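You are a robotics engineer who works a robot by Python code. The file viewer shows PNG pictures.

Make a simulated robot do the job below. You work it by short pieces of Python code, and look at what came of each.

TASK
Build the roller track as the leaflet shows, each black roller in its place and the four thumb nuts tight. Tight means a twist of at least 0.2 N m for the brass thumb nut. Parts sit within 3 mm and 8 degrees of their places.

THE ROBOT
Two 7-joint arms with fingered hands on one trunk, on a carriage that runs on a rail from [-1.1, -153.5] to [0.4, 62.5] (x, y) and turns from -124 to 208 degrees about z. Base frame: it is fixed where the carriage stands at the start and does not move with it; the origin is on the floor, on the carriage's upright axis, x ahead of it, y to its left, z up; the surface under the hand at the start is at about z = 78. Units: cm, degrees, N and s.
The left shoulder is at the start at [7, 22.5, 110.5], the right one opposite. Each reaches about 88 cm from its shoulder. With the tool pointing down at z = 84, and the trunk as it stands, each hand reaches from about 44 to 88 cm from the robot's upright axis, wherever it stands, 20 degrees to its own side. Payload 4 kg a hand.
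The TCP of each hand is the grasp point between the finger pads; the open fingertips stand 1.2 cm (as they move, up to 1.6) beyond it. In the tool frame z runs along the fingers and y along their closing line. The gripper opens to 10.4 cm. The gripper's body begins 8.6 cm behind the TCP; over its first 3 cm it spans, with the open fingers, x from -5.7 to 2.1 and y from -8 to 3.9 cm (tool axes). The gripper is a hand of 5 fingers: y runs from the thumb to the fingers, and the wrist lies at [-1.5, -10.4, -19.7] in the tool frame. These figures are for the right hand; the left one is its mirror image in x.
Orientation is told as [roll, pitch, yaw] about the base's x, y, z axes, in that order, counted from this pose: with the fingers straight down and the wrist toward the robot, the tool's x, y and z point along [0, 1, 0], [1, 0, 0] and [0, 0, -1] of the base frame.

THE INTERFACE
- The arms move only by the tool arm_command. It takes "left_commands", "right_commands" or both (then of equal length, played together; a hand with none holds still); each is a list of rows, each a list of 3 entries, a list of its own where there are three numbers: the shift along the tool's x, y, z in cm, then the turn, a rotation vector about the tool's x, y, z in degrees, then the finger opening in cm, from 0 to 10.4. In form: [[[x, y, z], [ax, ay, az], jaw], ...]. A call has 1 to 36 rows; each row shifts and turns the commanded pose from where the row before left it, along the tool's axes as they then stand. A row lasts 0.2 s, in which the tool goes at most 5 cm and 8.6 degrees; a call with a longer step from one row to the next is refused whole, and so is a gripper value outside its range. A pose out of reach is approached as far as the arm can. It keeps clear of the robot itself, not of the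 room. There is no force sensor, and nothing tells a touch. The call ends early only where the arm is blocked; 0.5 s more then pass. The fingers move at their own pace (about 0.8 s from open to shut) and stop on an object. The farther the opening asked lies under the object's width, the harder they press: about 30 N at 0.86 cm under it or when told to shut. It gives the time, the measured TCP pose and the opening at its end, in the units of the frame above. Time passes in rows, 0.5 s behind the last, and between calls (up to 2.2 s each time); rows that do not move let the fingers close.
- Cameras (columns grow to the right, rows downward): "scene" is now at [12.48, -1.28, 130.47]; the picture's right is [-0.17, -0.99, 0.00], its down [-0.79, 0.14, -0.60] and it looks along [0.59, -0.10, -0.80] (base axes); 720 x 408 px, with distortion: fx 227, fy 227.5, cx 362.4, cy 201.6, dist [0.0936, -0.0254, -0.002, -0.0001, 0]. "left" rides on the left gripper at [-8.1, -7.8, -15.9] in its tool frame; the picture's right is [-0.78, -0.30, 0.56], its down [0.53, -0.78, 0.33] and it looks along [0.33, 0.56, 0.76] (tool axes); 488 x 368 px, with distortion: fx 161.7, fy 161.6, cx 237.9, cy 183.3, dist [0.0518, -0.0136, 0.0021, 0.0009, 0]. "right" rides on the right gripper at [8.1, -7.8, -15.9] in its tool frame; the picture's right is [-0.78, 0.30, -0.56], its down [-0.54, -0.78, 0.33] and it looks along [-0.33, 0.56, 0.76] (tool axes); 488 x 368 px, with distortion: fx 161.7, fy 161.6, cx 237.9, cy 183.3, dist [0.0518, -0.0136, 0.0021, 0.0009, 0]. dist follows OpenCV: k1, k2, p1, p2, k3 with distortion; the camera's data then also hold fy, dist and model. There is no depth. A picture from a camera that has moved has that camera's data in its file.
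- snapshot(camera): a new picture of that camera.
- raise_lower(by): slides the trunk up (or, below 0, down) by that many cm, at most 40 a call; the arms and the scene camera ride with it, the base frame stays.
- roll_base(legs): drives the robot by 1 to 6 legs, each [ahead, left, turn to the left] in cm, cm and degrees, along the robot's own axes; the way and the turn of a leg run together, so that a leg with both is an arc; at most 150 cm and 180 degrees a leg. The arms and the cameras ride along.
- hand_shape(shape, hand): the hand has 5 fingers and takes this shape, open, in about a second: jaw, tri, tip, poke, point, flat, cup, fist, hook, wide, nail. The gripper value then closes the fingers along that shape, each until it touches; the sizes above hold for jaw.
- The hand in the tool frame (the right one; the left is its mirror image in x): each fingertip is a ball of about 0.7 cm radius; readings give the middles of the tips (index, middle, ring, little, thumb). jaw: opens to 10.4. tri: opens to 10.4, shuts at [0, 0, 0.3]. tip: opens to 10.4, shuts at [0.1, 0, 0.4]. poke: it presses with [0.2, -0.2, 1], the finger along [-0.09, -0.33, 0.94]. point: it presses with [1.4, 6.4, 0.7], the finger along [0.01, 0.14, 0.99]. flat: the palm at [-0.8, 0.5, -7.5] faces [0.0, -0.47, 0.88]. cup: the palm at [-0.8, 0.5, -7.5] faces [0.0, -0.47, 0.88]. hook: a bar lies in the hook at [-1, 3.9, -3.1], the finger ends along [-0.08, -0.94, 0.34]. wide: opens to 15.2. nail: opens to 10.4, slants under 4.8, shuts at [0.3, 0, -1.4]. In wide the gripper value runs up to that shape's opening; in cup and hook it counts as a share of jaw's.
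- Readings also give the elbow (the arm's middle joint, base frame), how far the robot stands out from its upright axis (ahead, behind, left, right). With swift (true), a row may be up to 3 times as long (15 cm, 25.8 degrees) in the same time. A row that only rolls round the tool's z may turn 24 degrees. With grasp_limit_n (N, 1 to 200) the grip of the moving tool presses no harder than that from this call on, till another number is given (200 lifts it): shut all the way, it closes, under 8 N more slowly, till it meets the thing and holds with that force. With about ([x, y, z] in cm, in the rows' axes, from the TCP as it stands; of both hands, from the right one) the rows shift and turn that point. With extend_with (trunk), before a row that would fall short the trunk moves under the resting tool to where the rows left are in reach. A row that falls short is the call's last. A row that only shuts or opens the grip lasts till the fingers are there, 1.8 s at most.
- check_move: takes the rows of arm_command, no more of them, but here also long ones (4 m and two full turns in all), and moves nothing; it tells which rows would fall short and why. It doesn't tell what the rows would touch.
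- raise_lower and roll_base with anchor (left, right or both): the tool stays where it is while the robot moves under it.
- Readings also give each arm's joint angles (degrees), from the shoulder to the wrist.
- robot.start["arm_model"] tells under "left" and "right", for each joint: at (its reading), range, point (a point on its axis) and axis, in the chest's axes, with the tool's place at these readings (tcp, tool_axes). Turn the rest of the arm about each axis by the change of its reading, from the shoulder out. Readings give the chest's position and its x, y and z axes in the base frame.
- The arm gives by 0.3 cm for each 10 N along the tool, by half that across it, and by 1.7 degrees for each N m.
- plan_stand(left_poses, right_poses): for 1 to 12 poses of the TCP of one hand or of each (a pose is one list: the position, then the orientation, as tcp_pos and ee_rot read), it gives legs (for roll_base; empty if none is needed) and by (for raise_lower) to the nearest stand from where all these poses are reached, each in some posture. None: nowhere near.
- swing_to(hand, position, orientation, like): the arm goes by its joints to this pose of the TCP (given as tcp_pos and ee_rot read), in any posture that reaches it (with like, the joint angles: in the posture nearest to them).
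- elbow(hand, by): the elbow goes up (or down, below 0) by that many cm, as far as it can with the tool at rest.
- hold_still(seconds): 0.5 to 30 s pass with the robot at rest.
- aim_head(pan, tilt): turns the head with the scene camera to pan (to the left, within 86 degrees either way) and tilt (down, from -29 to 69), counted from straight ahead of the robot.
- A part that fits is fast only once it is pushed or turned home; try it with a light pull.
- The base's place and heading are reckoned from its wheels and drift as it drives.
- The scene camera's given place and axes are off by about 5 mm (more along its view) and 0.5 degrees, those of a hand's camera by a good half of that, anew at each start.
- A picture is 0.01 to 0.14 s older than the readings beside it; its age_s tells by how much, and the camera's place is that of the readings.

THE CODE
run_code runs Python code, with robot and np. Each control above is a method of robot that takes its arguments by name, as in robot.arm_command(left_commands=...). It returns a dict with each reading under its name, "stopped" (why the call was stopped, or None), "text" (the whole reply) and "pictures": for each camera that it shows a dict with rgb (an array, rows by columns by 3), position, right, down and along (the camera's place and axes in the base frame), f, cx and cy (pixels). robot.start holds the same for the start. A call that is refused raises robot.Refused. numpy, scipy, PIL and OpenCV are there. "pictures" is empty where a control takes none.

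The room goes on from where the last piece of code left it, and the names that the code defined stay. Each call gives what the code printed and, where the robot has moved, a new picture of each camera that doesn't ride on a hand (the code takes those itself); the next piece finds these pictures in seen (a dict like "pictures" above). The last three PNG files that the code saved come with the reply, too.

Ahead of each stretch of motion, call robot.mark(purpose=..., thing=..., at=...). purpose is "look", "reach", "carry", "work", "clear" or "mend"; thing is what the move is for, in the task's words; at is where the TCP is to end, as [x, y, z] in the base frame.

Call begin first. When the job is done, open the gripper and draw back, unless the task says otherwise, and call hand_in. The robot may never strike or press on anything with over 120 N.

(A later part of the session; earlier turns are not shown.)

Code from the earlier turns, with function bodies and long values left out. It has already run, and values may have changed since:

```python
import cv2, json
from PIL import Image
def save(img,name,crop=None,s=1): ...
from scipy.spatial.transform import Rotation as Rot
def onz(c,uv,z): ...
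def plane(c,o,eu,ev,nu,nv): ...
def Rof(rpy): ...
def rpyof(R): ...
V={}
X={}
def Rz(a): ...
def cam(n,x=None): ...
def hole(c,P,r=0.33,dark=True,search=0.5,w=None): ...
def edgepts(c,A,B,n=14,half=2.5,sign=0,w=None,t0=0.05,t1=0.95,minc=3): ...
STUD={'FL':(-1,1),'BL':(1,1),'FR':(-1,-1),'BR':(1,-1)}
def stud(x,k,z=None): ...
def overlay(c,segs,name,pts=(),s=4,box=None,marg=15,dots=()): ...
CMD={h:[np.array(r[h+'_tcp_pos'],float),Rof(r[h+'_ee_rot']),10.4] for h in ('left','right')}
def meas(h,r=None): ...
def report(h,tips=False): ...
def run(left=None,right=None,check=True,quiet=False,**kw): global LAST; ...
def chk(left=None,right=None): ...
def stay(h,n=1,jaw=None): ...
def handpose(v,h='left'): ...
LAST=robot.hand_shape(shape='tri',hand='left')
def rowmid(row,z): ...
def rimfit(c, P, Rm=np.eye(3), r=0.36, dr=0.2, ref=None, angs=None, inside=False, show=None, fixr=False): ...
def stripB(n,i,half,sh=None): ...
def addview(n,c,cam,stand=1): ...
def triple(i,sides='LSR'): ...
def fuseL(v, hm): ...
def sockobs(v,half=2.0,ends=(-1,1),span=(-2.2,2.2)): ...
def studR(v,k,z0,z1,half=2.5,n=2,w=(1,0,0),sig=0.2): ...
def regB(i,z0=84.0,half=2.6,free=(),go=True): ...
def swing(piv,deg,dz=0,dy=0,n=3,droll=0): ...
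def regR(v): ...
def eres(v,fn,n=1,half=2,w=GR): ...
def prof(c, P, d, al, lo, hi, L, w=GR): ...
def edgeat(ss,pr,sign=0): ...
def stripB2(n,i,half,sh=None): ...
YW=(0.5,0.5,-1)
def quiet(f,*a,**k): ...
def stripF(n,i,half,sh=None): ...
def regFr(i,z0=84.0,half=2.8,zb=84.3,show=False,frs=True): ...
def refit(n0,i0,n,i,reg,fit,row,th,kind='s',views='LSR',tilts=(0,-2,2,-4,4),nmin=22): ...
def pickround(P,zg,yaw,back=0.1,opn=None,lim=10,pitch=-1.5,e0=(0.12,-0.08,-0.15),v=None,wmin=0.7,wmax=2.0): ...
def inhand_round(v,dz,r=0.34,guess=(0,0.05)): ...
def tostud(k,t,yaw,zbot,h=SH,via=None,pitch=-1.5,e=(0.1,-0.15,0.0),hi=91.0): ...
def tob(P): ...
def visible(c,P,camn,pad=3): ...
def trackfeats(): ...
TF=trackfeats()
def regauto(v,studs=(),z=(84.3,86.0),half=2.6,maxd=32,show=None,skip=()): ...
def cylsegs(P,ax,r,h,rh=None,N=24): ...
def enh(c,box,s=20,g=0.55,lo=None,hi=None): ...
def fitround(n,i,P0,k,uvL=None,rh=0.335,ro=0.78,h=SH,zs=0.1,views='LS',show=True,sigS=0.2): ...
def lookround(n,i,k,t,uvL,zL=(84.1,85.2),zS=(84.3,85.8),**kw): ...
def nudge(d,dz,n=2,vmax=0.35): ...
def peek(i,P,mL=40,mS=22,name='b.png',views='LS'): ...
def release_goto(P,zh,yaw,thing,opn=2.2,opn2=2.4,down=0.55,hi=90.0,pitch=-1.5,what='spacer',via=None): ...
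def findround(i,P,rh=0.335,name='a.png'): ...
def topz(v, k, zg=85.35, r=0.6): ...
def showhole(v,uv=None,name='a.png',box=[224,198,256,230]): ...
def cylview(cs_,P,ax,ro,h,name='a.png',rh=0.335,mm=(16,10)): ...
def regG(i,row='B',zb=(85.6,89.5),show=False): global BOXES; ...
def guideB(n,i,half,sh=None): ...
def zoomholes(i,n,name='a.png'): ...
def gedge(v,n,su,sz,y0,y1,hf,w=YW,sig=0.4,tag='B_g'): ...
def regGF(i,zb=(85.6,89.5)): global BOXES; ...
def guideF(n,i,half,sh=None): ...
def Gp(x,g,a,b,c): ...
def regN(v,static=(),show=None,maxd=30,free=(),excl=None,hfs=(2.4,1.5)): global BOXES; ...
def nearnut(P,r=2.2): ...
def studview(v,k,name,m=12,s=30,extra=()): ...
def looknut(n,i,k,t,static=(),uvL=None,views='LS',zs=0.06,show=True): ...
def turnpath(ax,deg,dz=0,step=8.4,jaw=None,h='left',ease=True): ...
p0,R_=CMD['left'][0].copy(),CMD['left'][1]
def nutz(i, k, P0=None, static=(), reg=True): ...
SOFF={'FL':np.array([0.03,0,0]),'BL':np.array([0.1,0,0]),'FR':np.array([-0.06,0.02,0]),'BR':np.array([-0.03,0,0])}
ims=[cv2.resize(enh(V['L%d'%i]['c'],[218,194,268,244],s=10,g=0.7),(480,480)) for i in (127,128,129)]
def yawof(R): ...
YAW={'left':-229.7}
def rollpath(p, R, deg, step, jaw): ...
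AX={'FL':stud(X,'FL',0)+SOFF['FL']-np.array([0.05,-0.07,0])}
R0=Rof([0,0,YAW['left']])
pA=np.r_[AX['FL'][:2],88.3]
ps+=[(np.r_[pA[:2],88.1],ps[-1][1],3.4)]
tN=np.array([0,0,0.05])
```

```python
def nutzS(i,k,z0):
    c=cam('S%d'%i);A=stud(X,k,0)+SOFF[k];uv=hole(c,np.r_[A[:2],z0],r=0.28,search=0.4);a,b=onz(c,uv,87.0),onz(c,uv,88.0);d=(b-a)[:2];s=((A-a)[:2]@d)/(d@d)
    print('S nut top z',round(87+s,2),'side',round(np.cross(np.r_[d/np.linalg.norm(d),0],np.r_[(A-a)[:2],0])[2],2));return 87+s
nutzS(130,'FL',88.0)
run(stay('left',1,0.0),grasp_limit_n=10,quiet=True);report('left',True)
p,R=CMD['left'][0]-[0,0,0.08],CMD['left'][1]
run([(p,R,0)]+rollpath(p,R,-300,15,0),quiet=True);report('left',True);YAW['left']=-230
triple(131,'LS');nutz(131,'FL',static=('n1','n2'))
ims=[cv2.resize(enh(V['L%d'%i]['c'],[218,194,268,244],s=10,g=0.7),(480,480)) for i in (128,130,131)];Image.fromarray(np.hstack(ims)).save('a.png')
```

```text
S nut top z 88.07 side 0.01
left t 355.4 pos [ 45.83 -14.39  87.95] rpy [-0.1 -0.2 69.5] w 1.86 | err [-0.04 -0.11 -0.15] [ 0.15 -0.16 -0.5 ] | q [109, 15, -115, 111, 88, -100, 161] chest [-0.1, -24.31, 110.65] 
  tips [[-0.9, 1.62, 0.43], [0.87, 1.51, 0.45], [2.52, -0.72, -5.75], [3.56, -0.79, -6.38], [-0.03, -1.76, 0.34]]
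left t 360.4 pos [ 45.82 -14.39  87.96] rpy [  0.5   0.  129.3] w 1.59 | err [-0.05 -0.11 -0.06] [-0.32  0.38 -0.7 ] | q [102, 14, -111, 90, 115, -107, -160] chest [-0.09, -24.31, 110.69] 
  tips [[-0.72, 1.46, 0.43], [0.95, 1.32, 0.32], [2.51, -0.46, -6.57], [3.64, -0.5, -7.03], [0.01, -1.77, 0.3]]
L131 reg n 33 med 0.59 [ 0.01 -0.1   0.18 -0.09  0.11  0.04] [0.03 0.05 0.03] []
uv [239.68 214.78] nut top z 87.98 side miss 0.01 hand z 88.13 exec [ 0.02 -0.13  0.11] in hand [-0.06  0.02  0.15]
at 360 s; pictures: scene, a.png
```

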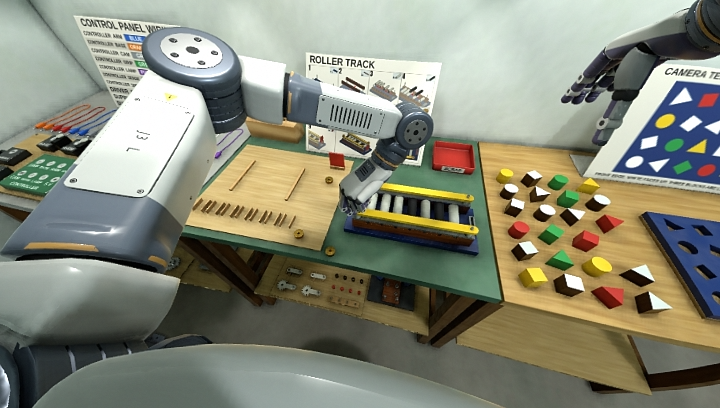

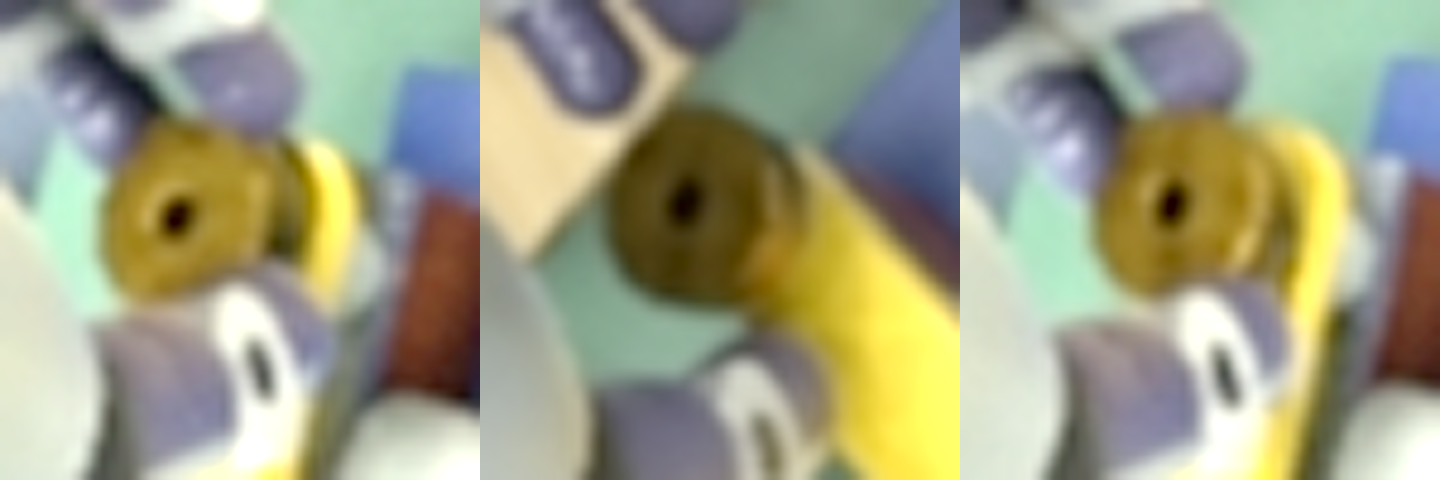

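```python
def localim(v,k,z=86.42,half=3.0,ppc=70):
    c=cam(v);A=stud(X,k,z)+SOFF[k];n=int(2*half*ppc)
    return plane(c,A+[half,half,0],[0,-1/ppc,0],[-1/ppc,0,0],n,n)
ims=[]
for v in ('L128','L129','L131'):
    im=localim(v,'FL').astype(np.float32);im=(255*np.clip(im/np.percentile(im,97),0,1)**0.7).astype(np.uint8).copy()
    for u in (-1.03,1.03): cv2.line(im,(0,int(210-u*70)),(420,int(210-u*70)),(255,0,255),1)
    cv2.drawMarker(im,(210,210),(0,255,255),cv2.MARKER_CROSS,12,1);ims.append(im)
Image.fromarray(np.hstack(ims)).save('a.png')
for v in ('L128','L129','L131'):
    c=cam(v);out=[]
    for y0,y1,sz in ((13.6,14.1,1),(12.6,13.2,1),(11,12,1),(9,11,1),(7,9,1),(5,7,1),(9,11,0),(7,9,0),(5,7,0)):
        su=1 if sz else -1
        A,B=Gp(X,'GFb',su*1.03,y0,-0.6*sz),Gp(X,'GFb',su*1.03,y1,-0.6*sz);e=edgepts(c,A,B,n=1,half=2,w=YW,t0=0,t1=1)
        out.append(round(float(tob(onz(c,e[0],A[2]))[0]-tob((A+B)/2)[0]),3) if len(e) else None)
    uv=hole(c,stud(X,'FL',88.0),r=0.28,search=0.45);sh=[];C,rr,sd=rimfit(c,onz(c,uv,88.0),r=0.28,dr=0.18)
    print(v,out,'hole',tob(onz(c,uv,88.0))[:2].round(3).tolist(),tob(C)[:2].round(3).tolist(),c['position'])
```

```text
L128 [0.065, 0.146, -0.155, 0.123, 0.099, 0.079, 0.262, 0.011, -0.013] hole [-4.959, 13.427] [-4.965, 13.418] [ 57.46 -14.55 103.71]
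L129 [0.045, 0.135, -0.227, 0.096, 0.085, 0.091, 0.186, 0.007, 0.001] hole [-4.959, 13.427] [-4.949, 13.413] [ 57.51 -14.56 103.89]
L131 [0.035, 0.071, None, 0.088, 0.078, 0.078, 0.002, -0.016, -0.025] hole [-4.934, 13.452] [-4.927, 13.459] [ 57.08 -14.97 103.63]
at 360 s; pictures: a.png
```

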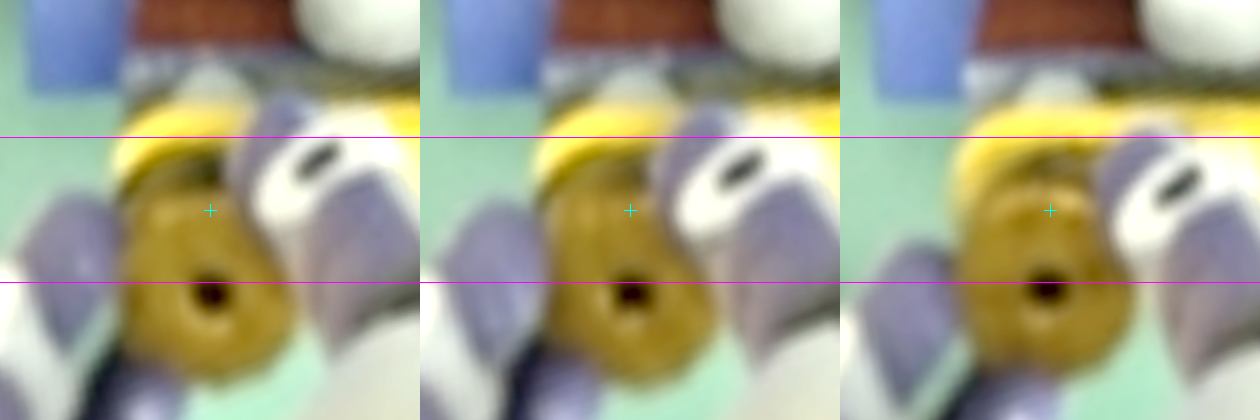

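```python
def unwind(k,y1,ztop,opn=4.0,lift=0.25,step=23):
    R0=Rof([0,0,YAW['left']]);p0=CMD['left'][0].copy();pA=np.r_[AX[k][:2],ztop+0.15+lift]
    ps=[(p0,CMD['left'][1],opn),(pA,R0,opn)]+rollpath(pA,R0,y1-YAW['left'],step,opn)
    ps+=[(pA-[0,0,lift],ps[-1][1],3.2)]
    assert 'every row is in reach' in quiet(chk,ps)
    run(ps,quiet=True);YAW['left']=y1;report('left')
def wind(deg,lim=10,dz=-0.08,step=18):
    p,R=CMD['left'][0]+[0,0,dz],CMD['left'][1]
    ps=stay('left',1,0.0)+[(p,R,0)]+rollpath(p,R,-deg,step,0)
    assert 'every row is in reach' in quiet(chk,ps)
    run(ps,grasp_limit_n=lim,quiet=True);YAW['left']-=deg;report('left',True)
```

```text
at 360 s; pictures: none, as the robot has not moved
```

```python
unwind('FL',70,87.92)
triple(132,'LS');nutz(132,'FL',static=('n3',));nutzS(132,'FL',88.0);peek(132,stud(X,'FL',87.8),mL=35,mS=18,name='a.png')
wind(300)
triple(133,'LS');nutz(133,'FL',static=('n1','n2'))
ims=[cv2.resize(enh(V['L%d'%i]['c'],[218,194,268,244],s=10,g=0.7),(480,480)) for i in (128,131,133)];Image.fromarray(np.hstack(ims)).save('b.png')
```

```text
left t 366.0 pos [ 45.84 -14.22  88.14] rpy [-0.3  0.2 69.5] w 3.67 | err [-0.03  0.06  0.07] [-0.29 -0.21 -0.5 ] | q [109, 16, -115, 112, 88, -100, 161] chest [-0.13, -24.26, 110.53] 
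L132 reg n 28 med 0.57 [-0.03  0.07  0.05 -0.02  0.02 -0.01] [0.03 0.06 0.02] []
uv [241.06 215.  ] nut top z 87.89 side miss -0.02 hand z 88.16 exec [-0.04 -0.05  0.09] in hand [-0.11  0.03  0.27]
S nut top z 87.97 side 0.01
left t 371.7 pos [ 45.75 -14.26  87.94] rpy [  0.2  -0.1 129.6] w 1.89 | err [-0.12  0.02 -0.05] [-0.05  0.22 -0.4 ] | q [101, 15, -110, 90, 115, -108, -159] chest [-0.23, -24.34, 110.73] 
  tips [[-0.77, 1.47, 0.36], [0.96, 1.47, 0.31], [2.5, -0.42, -6.63], [3.74, -0.48, -7.06], [0.03, -1.7, 0.3]]
L133 reg n 33 med 0.56 [ 0.07  0.05  0.17 -0.08  0.05  0.04] [0.03 0.05 0.03] []
uv [240.4  214.76] nut top z 87.88 side miss 0.01 hand z 88.11 exec [ 0.03 -0.14  0.12] in hand [-0.06  0.03  0.23]
at 372 s; pictures: scene, a.png, b.png
```

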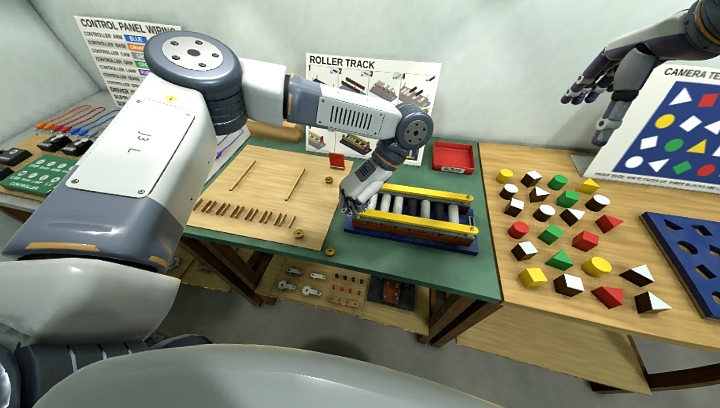

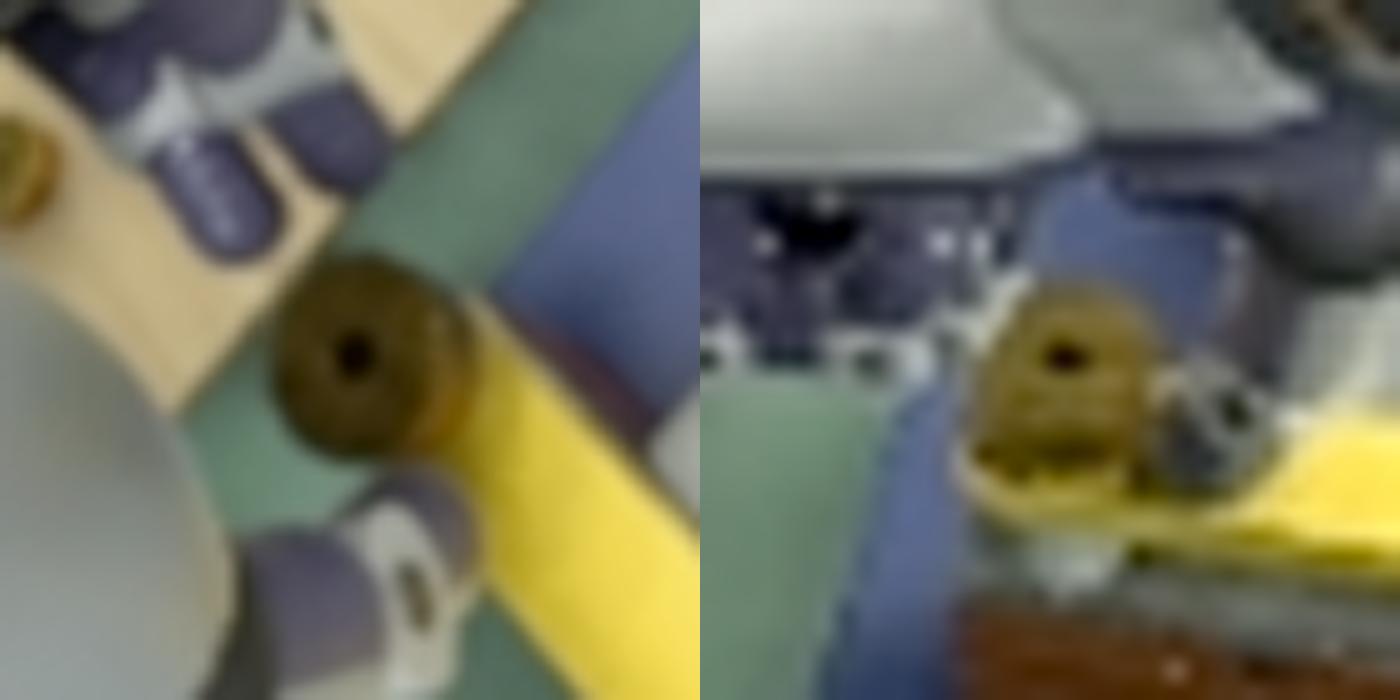

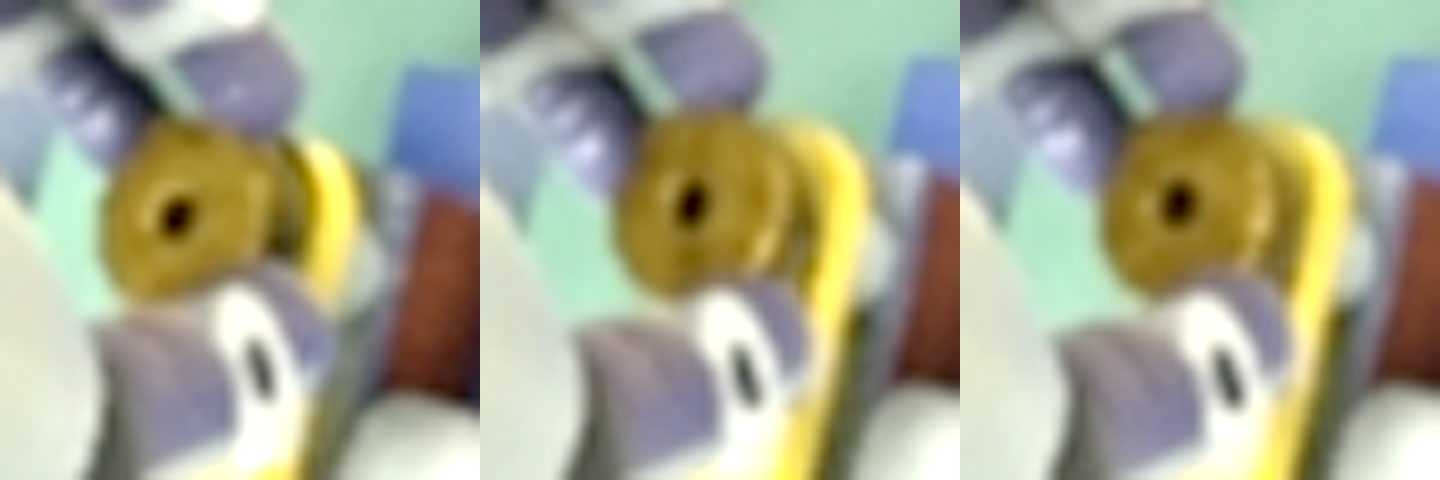

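```python
unwind('FL',70,87.68)
triple(134,'LS');nutz(134,'FL',static=('n3',));nutzS(134,'FL',87.9);peek(134,stud(X,'FL',87.8),mL=35,mS=18,name='a.png')
wind(300,dz=-0.05)
triple(135,'LS');nutz(135,'FL',static=('n1','n2'))
ims=[cv2.resize(enh(V['L%d'%i]['c'],[218,194,268,244],s=10,g=0.7),(480,480)) for i in (131,133,135)];Image.fromarray(np.hstack(ims)).save('b.png')
```

```text
left t 377.2 pos [ 45.87 -14.21  87.86] rpy [-0.3  0.1 69.8] w 3.47 | err [0.   0.07 0.03] [-0.2  -0.25 -0.2 ] | q [108, 16, -114, 112, 88, -101, 161] chest [-0.1, -24.3, 110.47] 
L134 reg n 27 med 0.53 [-0.    0.02  0.08 -0.02 -0.01 -0.04] [0.03 0.06 0.02] []
uv [239.85 215.06] nut top z 87.85 side miss -0.02 hand z 87.98 exec [ 0.04 -0.01  0.15] in hand [-0.04 -0.04  0.12]
S nut top z 87.85 side 0.04
left t 382.9 pos [ 45.77 -14.16  87.81] rpy [  0.1   0.2 129.6] w 1.72 | err [-0.1   0.12  0.03] [-0.22 -0.05 -0.4 ] | q [102, 15, -110, 90, 115, -108, -159] chest [-0.15, -24.19, 110.32] 
  tips [[-0.93, 1.32, 0.39], [0.89, 1.24, 0.39], [2.49, -0.52, -6.46], [3.67, -0.54, -7.05], [-0.11, -1.94, 0.25]]
L135 reg n 33 med 0.66 [ 0.03  0.04  0.18 -0.06  0.1   0.09] [0.03 0.05 0.03] []
uv [239.55 216.2 ] nut top z 87.84 side miss 0.06 hand z 87.92 exec [ 0.03 -0.    0.14] in hand [ 0.06 -0.11  0.09]
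at 383 s; pictures: scene, a.png, b.png
```

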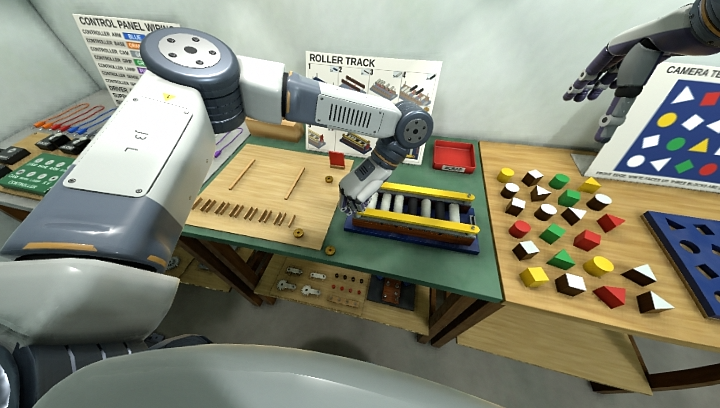

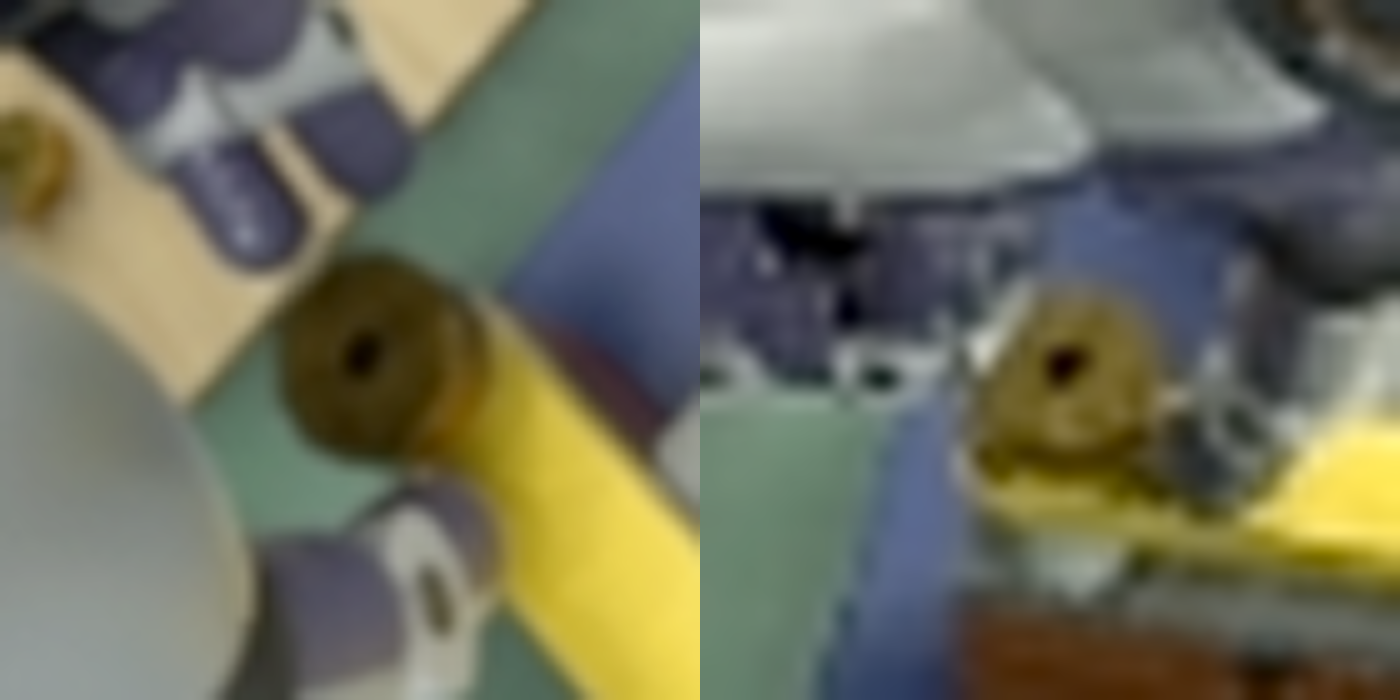

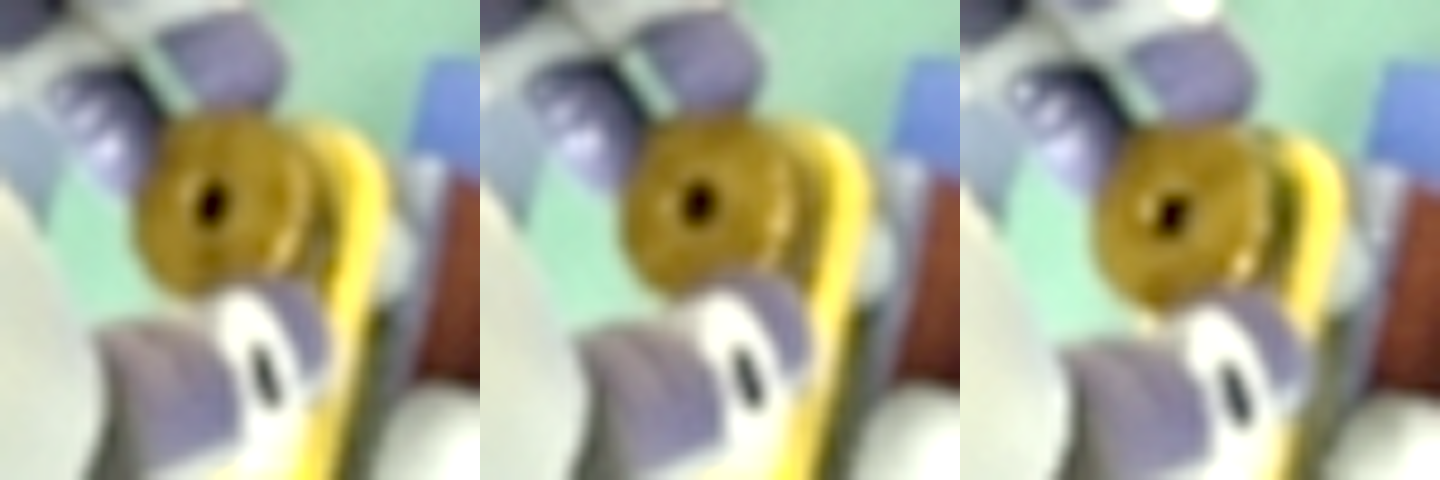

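```python
unwind('FL',70,87.62)
triple(136,'LS');nutz(136,'FL',static=('n3',));nutzS(136,'FL',87.8);peek(136,stud(X,'FL',87.8),mL=35,mS=18,name='a.png')
wind(300,lim=14,dz=-0.05)
triple(137,'LS');nutz(137,'FL',static=('n1','n2'))
ims=[cv2.resize(enh(V['L%d'%i]['c'],[218,194,268,244],s=10,g=0.7),(480,480)) for i in (133,135,137)];Image.fromarray(np.hstack(ims)).save('b.png')
```

```text
left t 388.4 pos [ 45.98 -14.3   87.73] rpy [-0.3  0.1 69.8] w 3.2 | err [ 0.11 -0.02 -0.04] [-0.2  -0.25 -0.2 ] | q [107, 16, -114, 111, 87, -102, 161] chest [-0.05, -24.35, 110.57] 
L136 reg n 27 med 0.45 [ 0.   -0.    0.15 -0.01  0.01 -0.05] [0.03 0.06 0.02] []
uv [238.91 215.43] nut top z 87.76 side miss 0.02 hand z 87.75 exec [ 0.08 -0.04 -0.02] in hand [ 0.04 -0.06 -0.02]
S nut top z 87.8 side -0.0
left t 394.3 pos [ 45.94 -14.36  87.63] rpy [  0.1   0.  130.2] w 1.89 | err [ 0.07 -0.08 -0.09] [-0.06  0.08  0.2 ] | q [101, 15, -110, 90, 115, -108, -159] chest [-0.15, -24.33, 110.37] 
  tips [[-0.82, 1.46, 0.3], [0.84, 1.36, 0.4], [2.5, -0.33, -6.51], [3.68, -0.62, -6.99], [0.04, -1.7, 0.16]]
L137 reg n 33 med 0.63 [ 0.01 -0.    0.13 -0.08  0.13 -0.01] [0.03 0.05 0.03] []
uv [239.21 215.06] nut top z 87.77 side miss 0.08 hand z 87.86 exec [ 0.05 -0.15  0.14] in hand [0.   0.   0.09]
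at 394 s; pictures: scene, a.png, b.png
```

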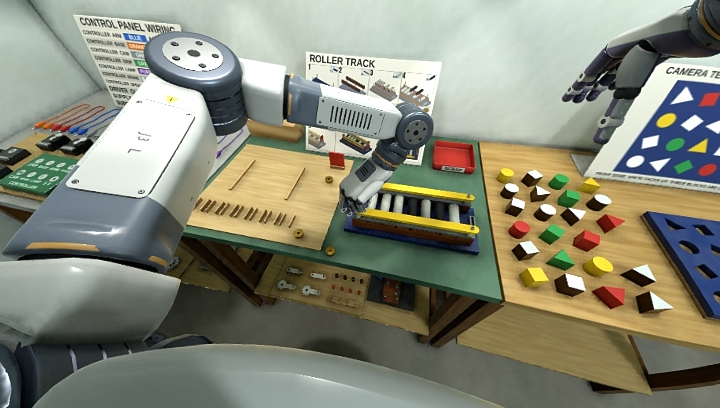

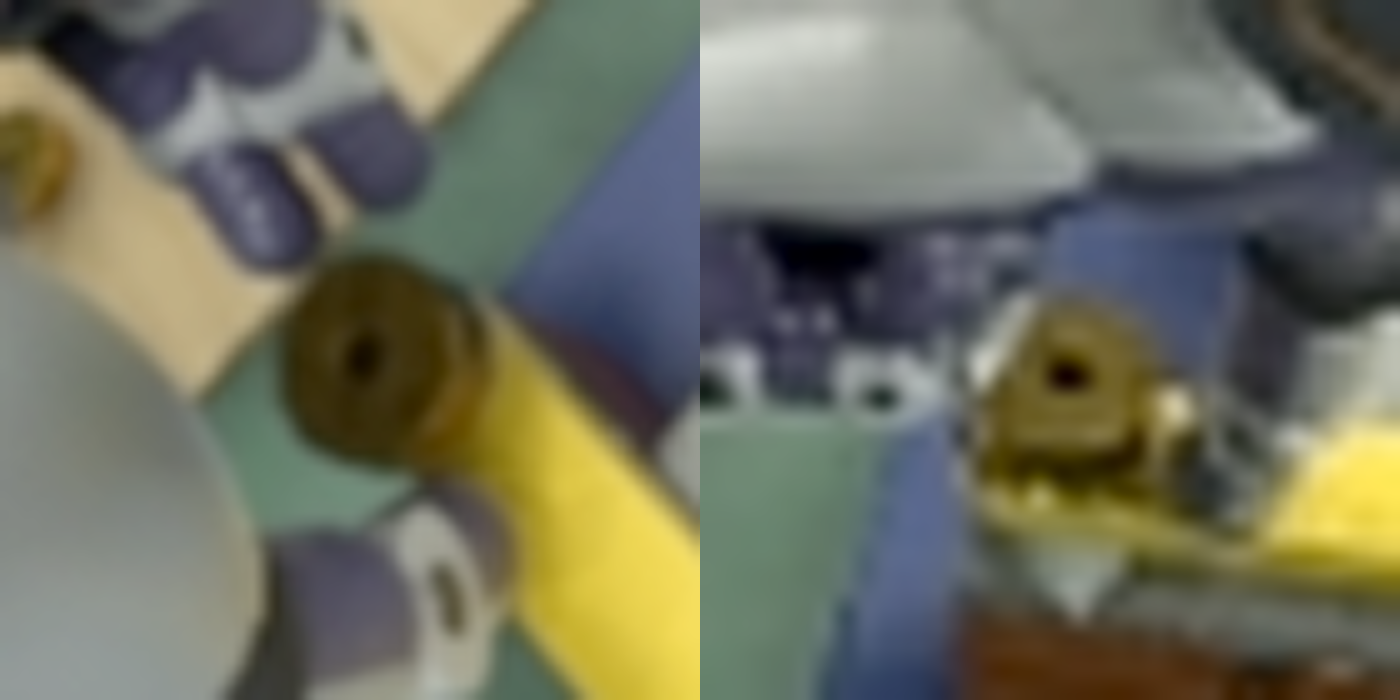

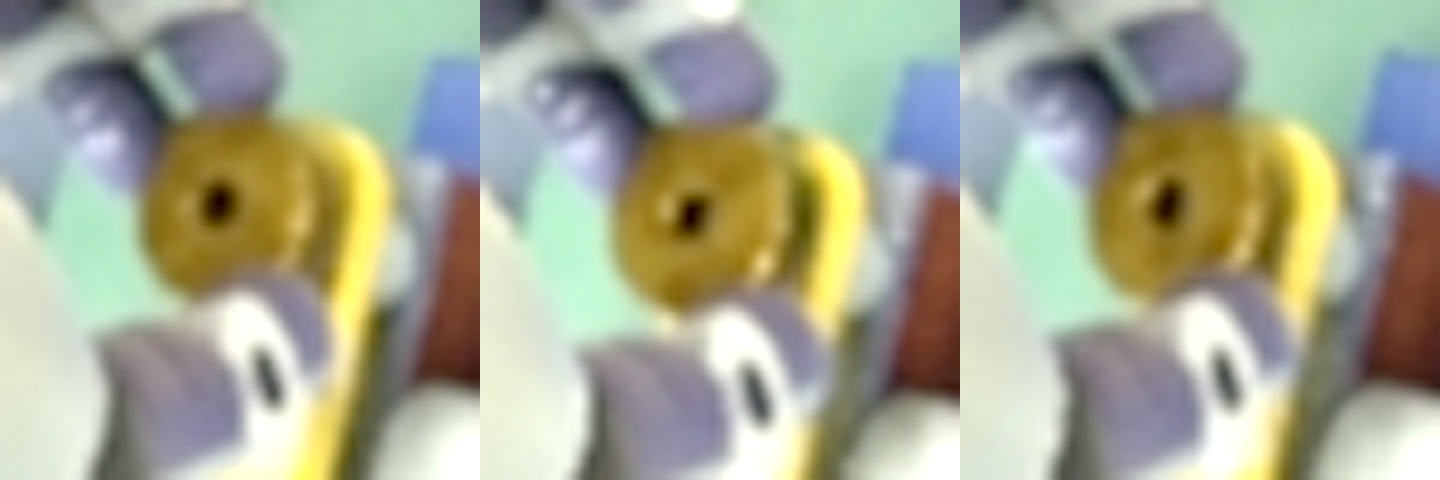

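```python
def yawerr(h='left'):
    p,R=meas(h);return Rot.from_matrix(R@CMD[h][1].T).as_rotvec(degrees=True)[2]
print(LAST['left_joint angles'],LAST['left_ee_rot'])
p,R=CMD['left'][0].copy(),CMD['left'][1]
ps=stay('left',1,0.0)+rollpath(p,R,-12,6,0)
assert 'every row is in reach' in chk(ps)
run(ps,grasp_limit_n=30,quiet=True);YAW['left']-=12;report('left',True);print(LAST['left_joint angles'])
triple(138,'LS');nutz(138,'FL',static=('n1','n2'))
ims=[cv2.resize(enh(V['L%d'%i]['c'],[224,200,256,232],s=15,g=0.7),(480,480)) for i in (135,137,138)];Image.fromarray(np.hstack(ims)).save('b.png')
```

```text
[101.2, 14.7, -110.0, 89.6, 114.7, -107.9, -158.7] [0.1, 0.0, 130.2]
3 rows: every row is in reach
left fingertips at the last pose, as now bent (base frame): [[45.9, -12.6, 87.3], [44.4, -13.5, 87.2], [43.8, -15.8, 94.1], [42.9, -16.5, 94.6], [46.7, -15.8, 87.4]]
left t 395.4 pos [ 45.98 -14.32  87.63] rpy [  0.2   0.  117.9] w 1.51 | err [ 0.11 -0.04 -0.09] [-0.09  0.18 -0.1 ] | q [102, 14, -111, 93, 110, -108, -167] chest [-0.12, -24.49, 110.52] 
  tips [[-0.97, 1.35, 0.32], [1.0, 1.22, 0.26], [2.5, -0.33, -6.51], [3.68, -0.62, -6.99], [-0.09, -1.65, 0.2]]
[102.2, 14.2, -110.7, 93.2, 109.5, -108.1, -167.4]
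L138 reg n 34 med 0.51 [ 0.08  0.01  0.25 -0.06  0.12 -0.03] [0.03 0.05 0.03] []
uv [239.15 215.23] nut top z 87.73 side miss 0.03 hand z 87.85 exec [ 0.07 -0.09  0.13] in hand [0.03 0.   0.13]
at 395 s; pictures: scene, b.png
```

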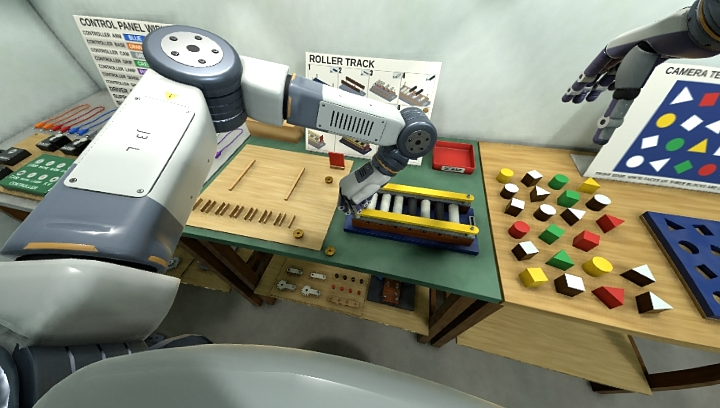

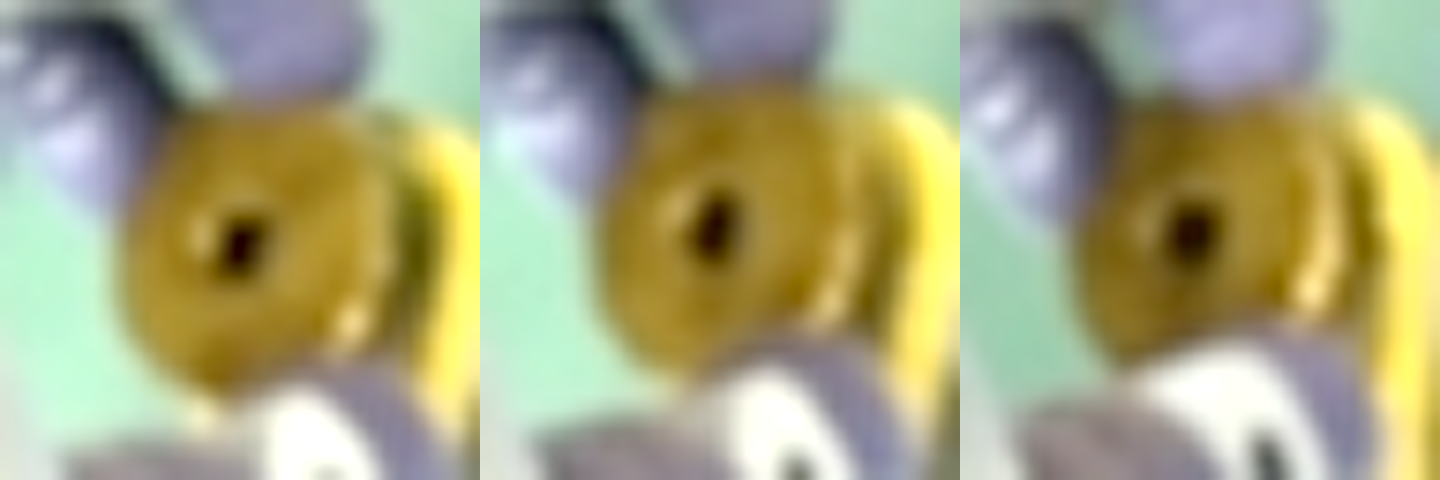

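```python
unwind('FL',70,87.57)
triple(139,'LS');nutz(139,'FL',static=('n3',));nutzS(139,'FL',87.7);peek(139,stud(X,'FL',87.8),mL=35,mS=18,name='a.png')
wind(160,lim=18,dz=-0.03)
triple(140,'LS');nutz(140,'FL',static=('n1','n2','n3'));nutzS(140,'FL',87.7);peek(140,stud(X,'FL',87.8),mL=35,mS=18,name='b.png')
```

```text
left t 401.8 pos [ 45.94 -14.25  87.6 ] rpy [ 0.1  0.  70.1] w 3.5 | err [ 0.07  0.03 -0.12] [0.03 0.09 0.1 ] | q [108, 16, -115, 111, 88, -101, 161] chest [-0.07, -24.17, 110.48] 
L139 reg n 27 med 0.56 [-0.05  0.12  0.07 -0.01  0.03 -0.03] [0.03 0.06 0.02] []
uv [239.55 215.21] nut top z 87.67 side miss 0.01 hand z 87.8 exec [ 0.01 -0.1   0.08] in hand [-0.01  0.03  0.13]
S nut top z 87.78 side -0.04
left t 405.7 pos [ 45.96 -14.25  87.73] rpy [  0.4  -0.3 -90.2] w 1.61 | err [0.09 0.03 0.04] [-0.3 -0.4 -0.2] | q [101, 48, -110, 111, 117, -46, -42] chest [-0.02, -24.29, 110.48] 
  tips [[-0.86, 1.39, 0.4], [0.98, 1.43, 0.27], [2.5, -0.39, -6.63], [3.68, -0.5, -7.15], [0.0, -1.62, 0.37]]
L140 reg n 24 med 0.35 [ 0.12  0.    0.03 -0.03 -0.05  0.03] [0.04 0.04 0.05] []
uv [238.99 213.93] nut top z 87.72 side miss -0.04 hand z 87.72 exec [ 0.1  -0.03  0.03] in hand [-0.08  0.07 -0.  ]
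S nut top z 87.76 side -0.01
at 406 s; pictures: scene, a.png, b.png
```

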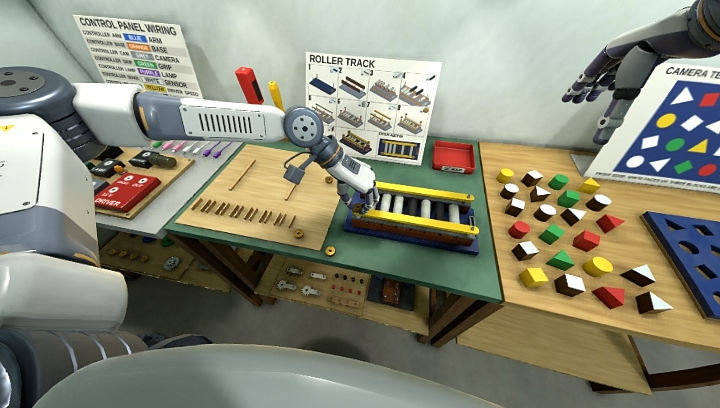

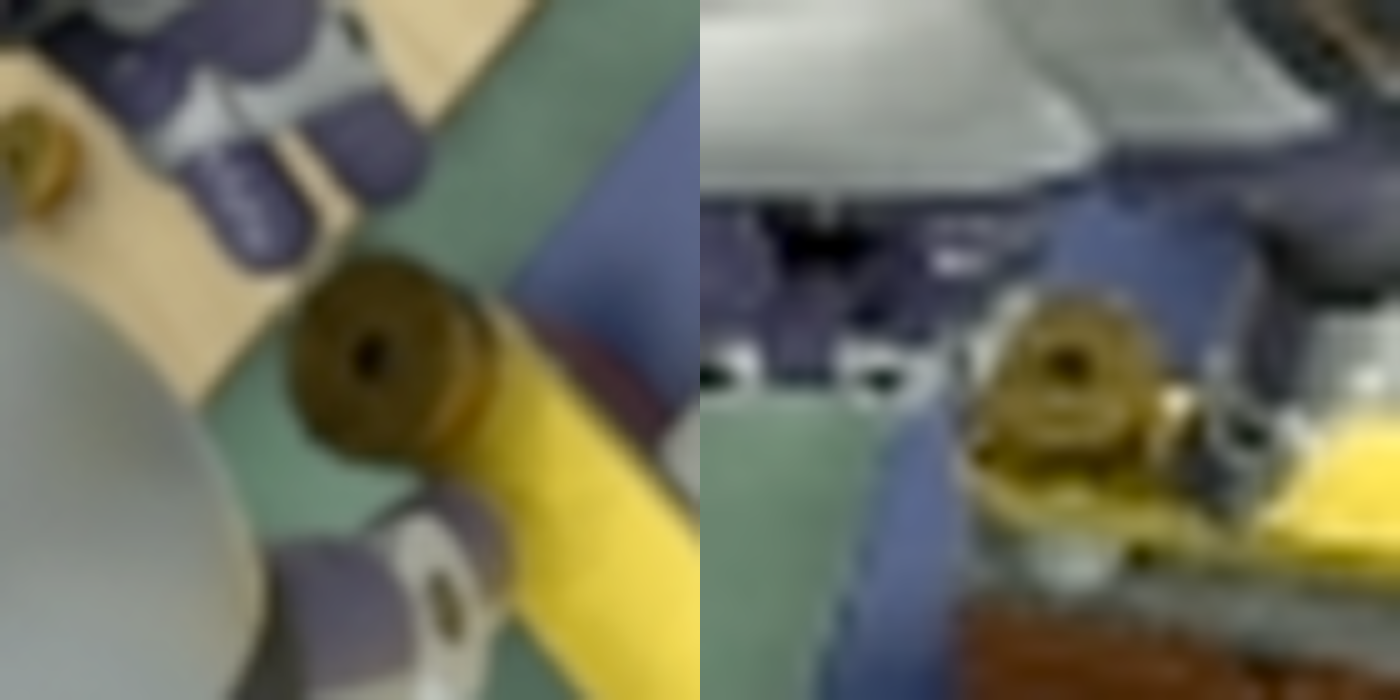

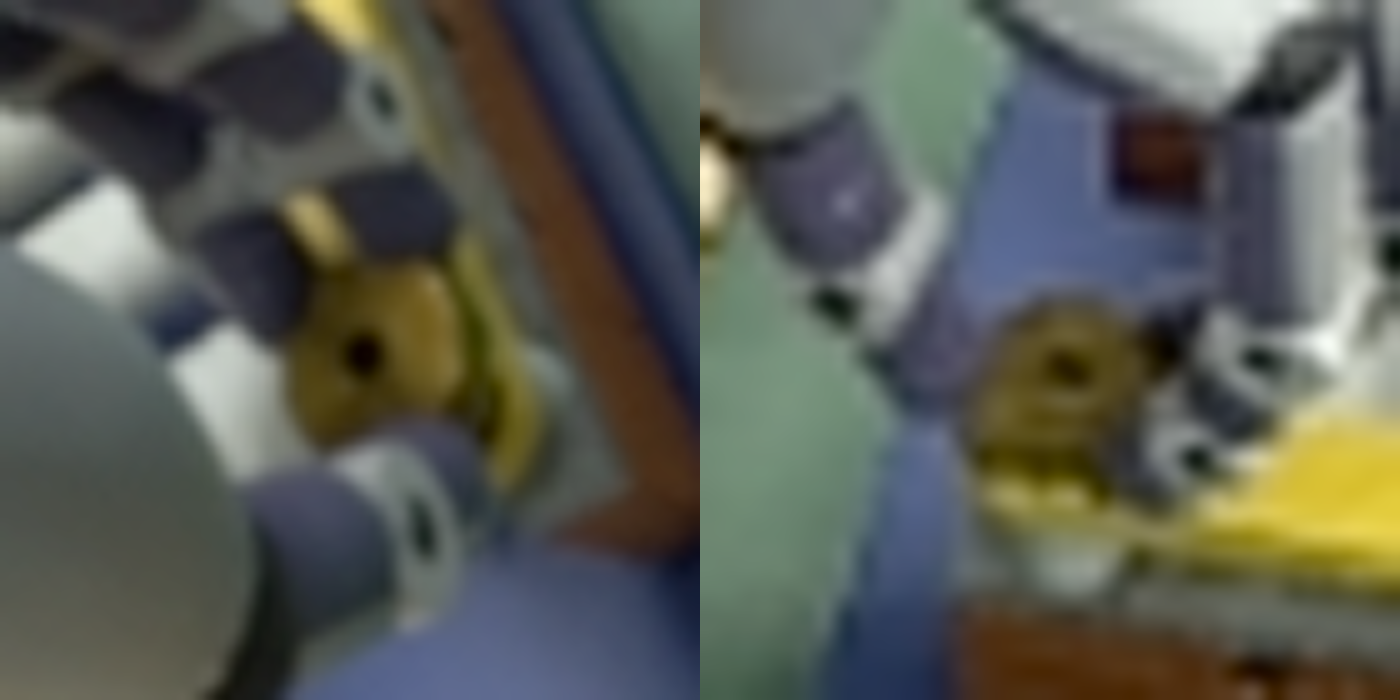

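```python
def windon(deg,lim=None,step=15):
    p,R=CMD['left'][0].copy(),CMD['left'][1];ps=rollpath(p,R,-deg,step,0)
    assert 'every row is in reach' in quiet(chk,ps)
    run(ps,quiet=True,**({} if lim is None else dict(grasp_limit_n=lim)));YAW['left']-=deg;report('left',True)
windon(148)
triple(141,'LS');nutz(141,'FL',static=('n1','n2'))
ims=[cv2.resize(enh(V['L%d'%i]['c'],[224,200,256,232],s=15,g=0.7),(480,480)) for i in (137,138,141)];Image.fromarray(np.hstack(ims)).save('b.png')
```

```text
left t 408.4 pos [ 46.08 -13.84  87.55] rpy [  0.1  -0.4 122. ] w 1.26 | err [ 0.21  0.44 -0.14] [0.29 0.3  0.  ] | q [102, 14, -111, 92, 112, -108, -165] chest [-0.03, -24.18, 110.25] 
  tips [[-0.71, 0.71, 0.15], [0.89, 1.29, 0.26], [2.5, -0.39, -6.63], [3.68, -0.5, -7.15], [-0.88, -0.03, -0.12]]
L141 reg n 19 med 0.54 [ 0.12  0.09 -0.17  0.03 -0.01  0.06] [0.04 0.05 0.05] []
uv [237.24 216.16] nut top z 87.61 side miss -0.33 hand z 87.41 exec [ 0.16  0.46 -0.28] in hand [ 0.15 -0.15 -0.2 ]
at 408 s; pictures: scene, b.png
```

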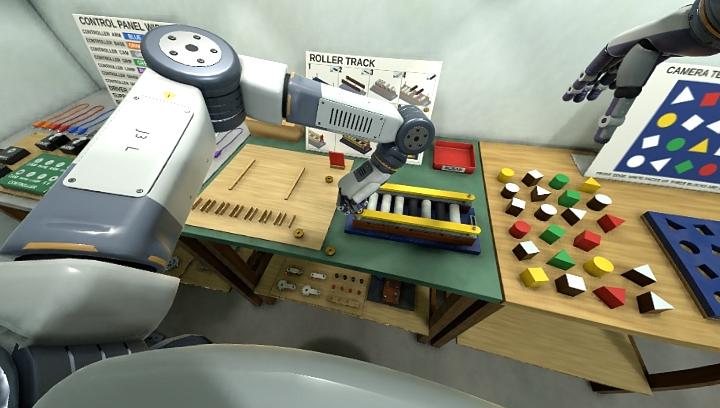

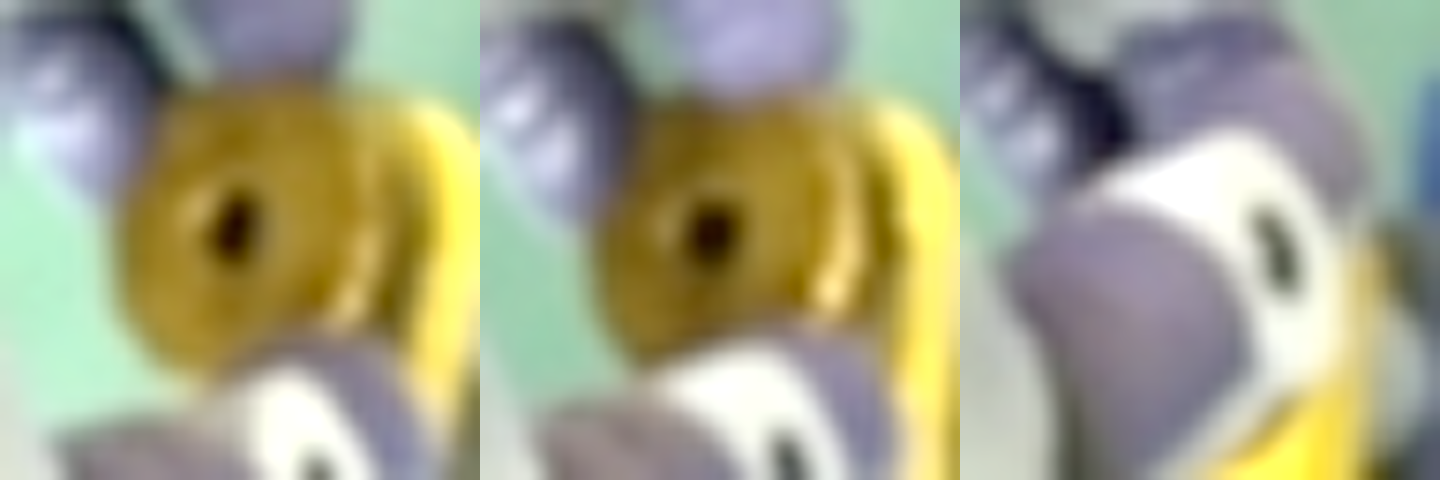

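```python
save(V['L141']['c']['rgb'],'a.png',crop=[150,130,400,330],s=5)
c=cam('S141');overlay(c,[f[1](X) for f in TF],'b.png',[stud(X,k,87.15) for k in STUD],None,marg=25)
c=cam('S140');overlay(c,[f[1](X) for f in TF],'c.png',[stud(X,k,87.15) for k in STUD],None,marg=25)
```

```text
at 408 s; pictures: a.png, b.png, c.png
```

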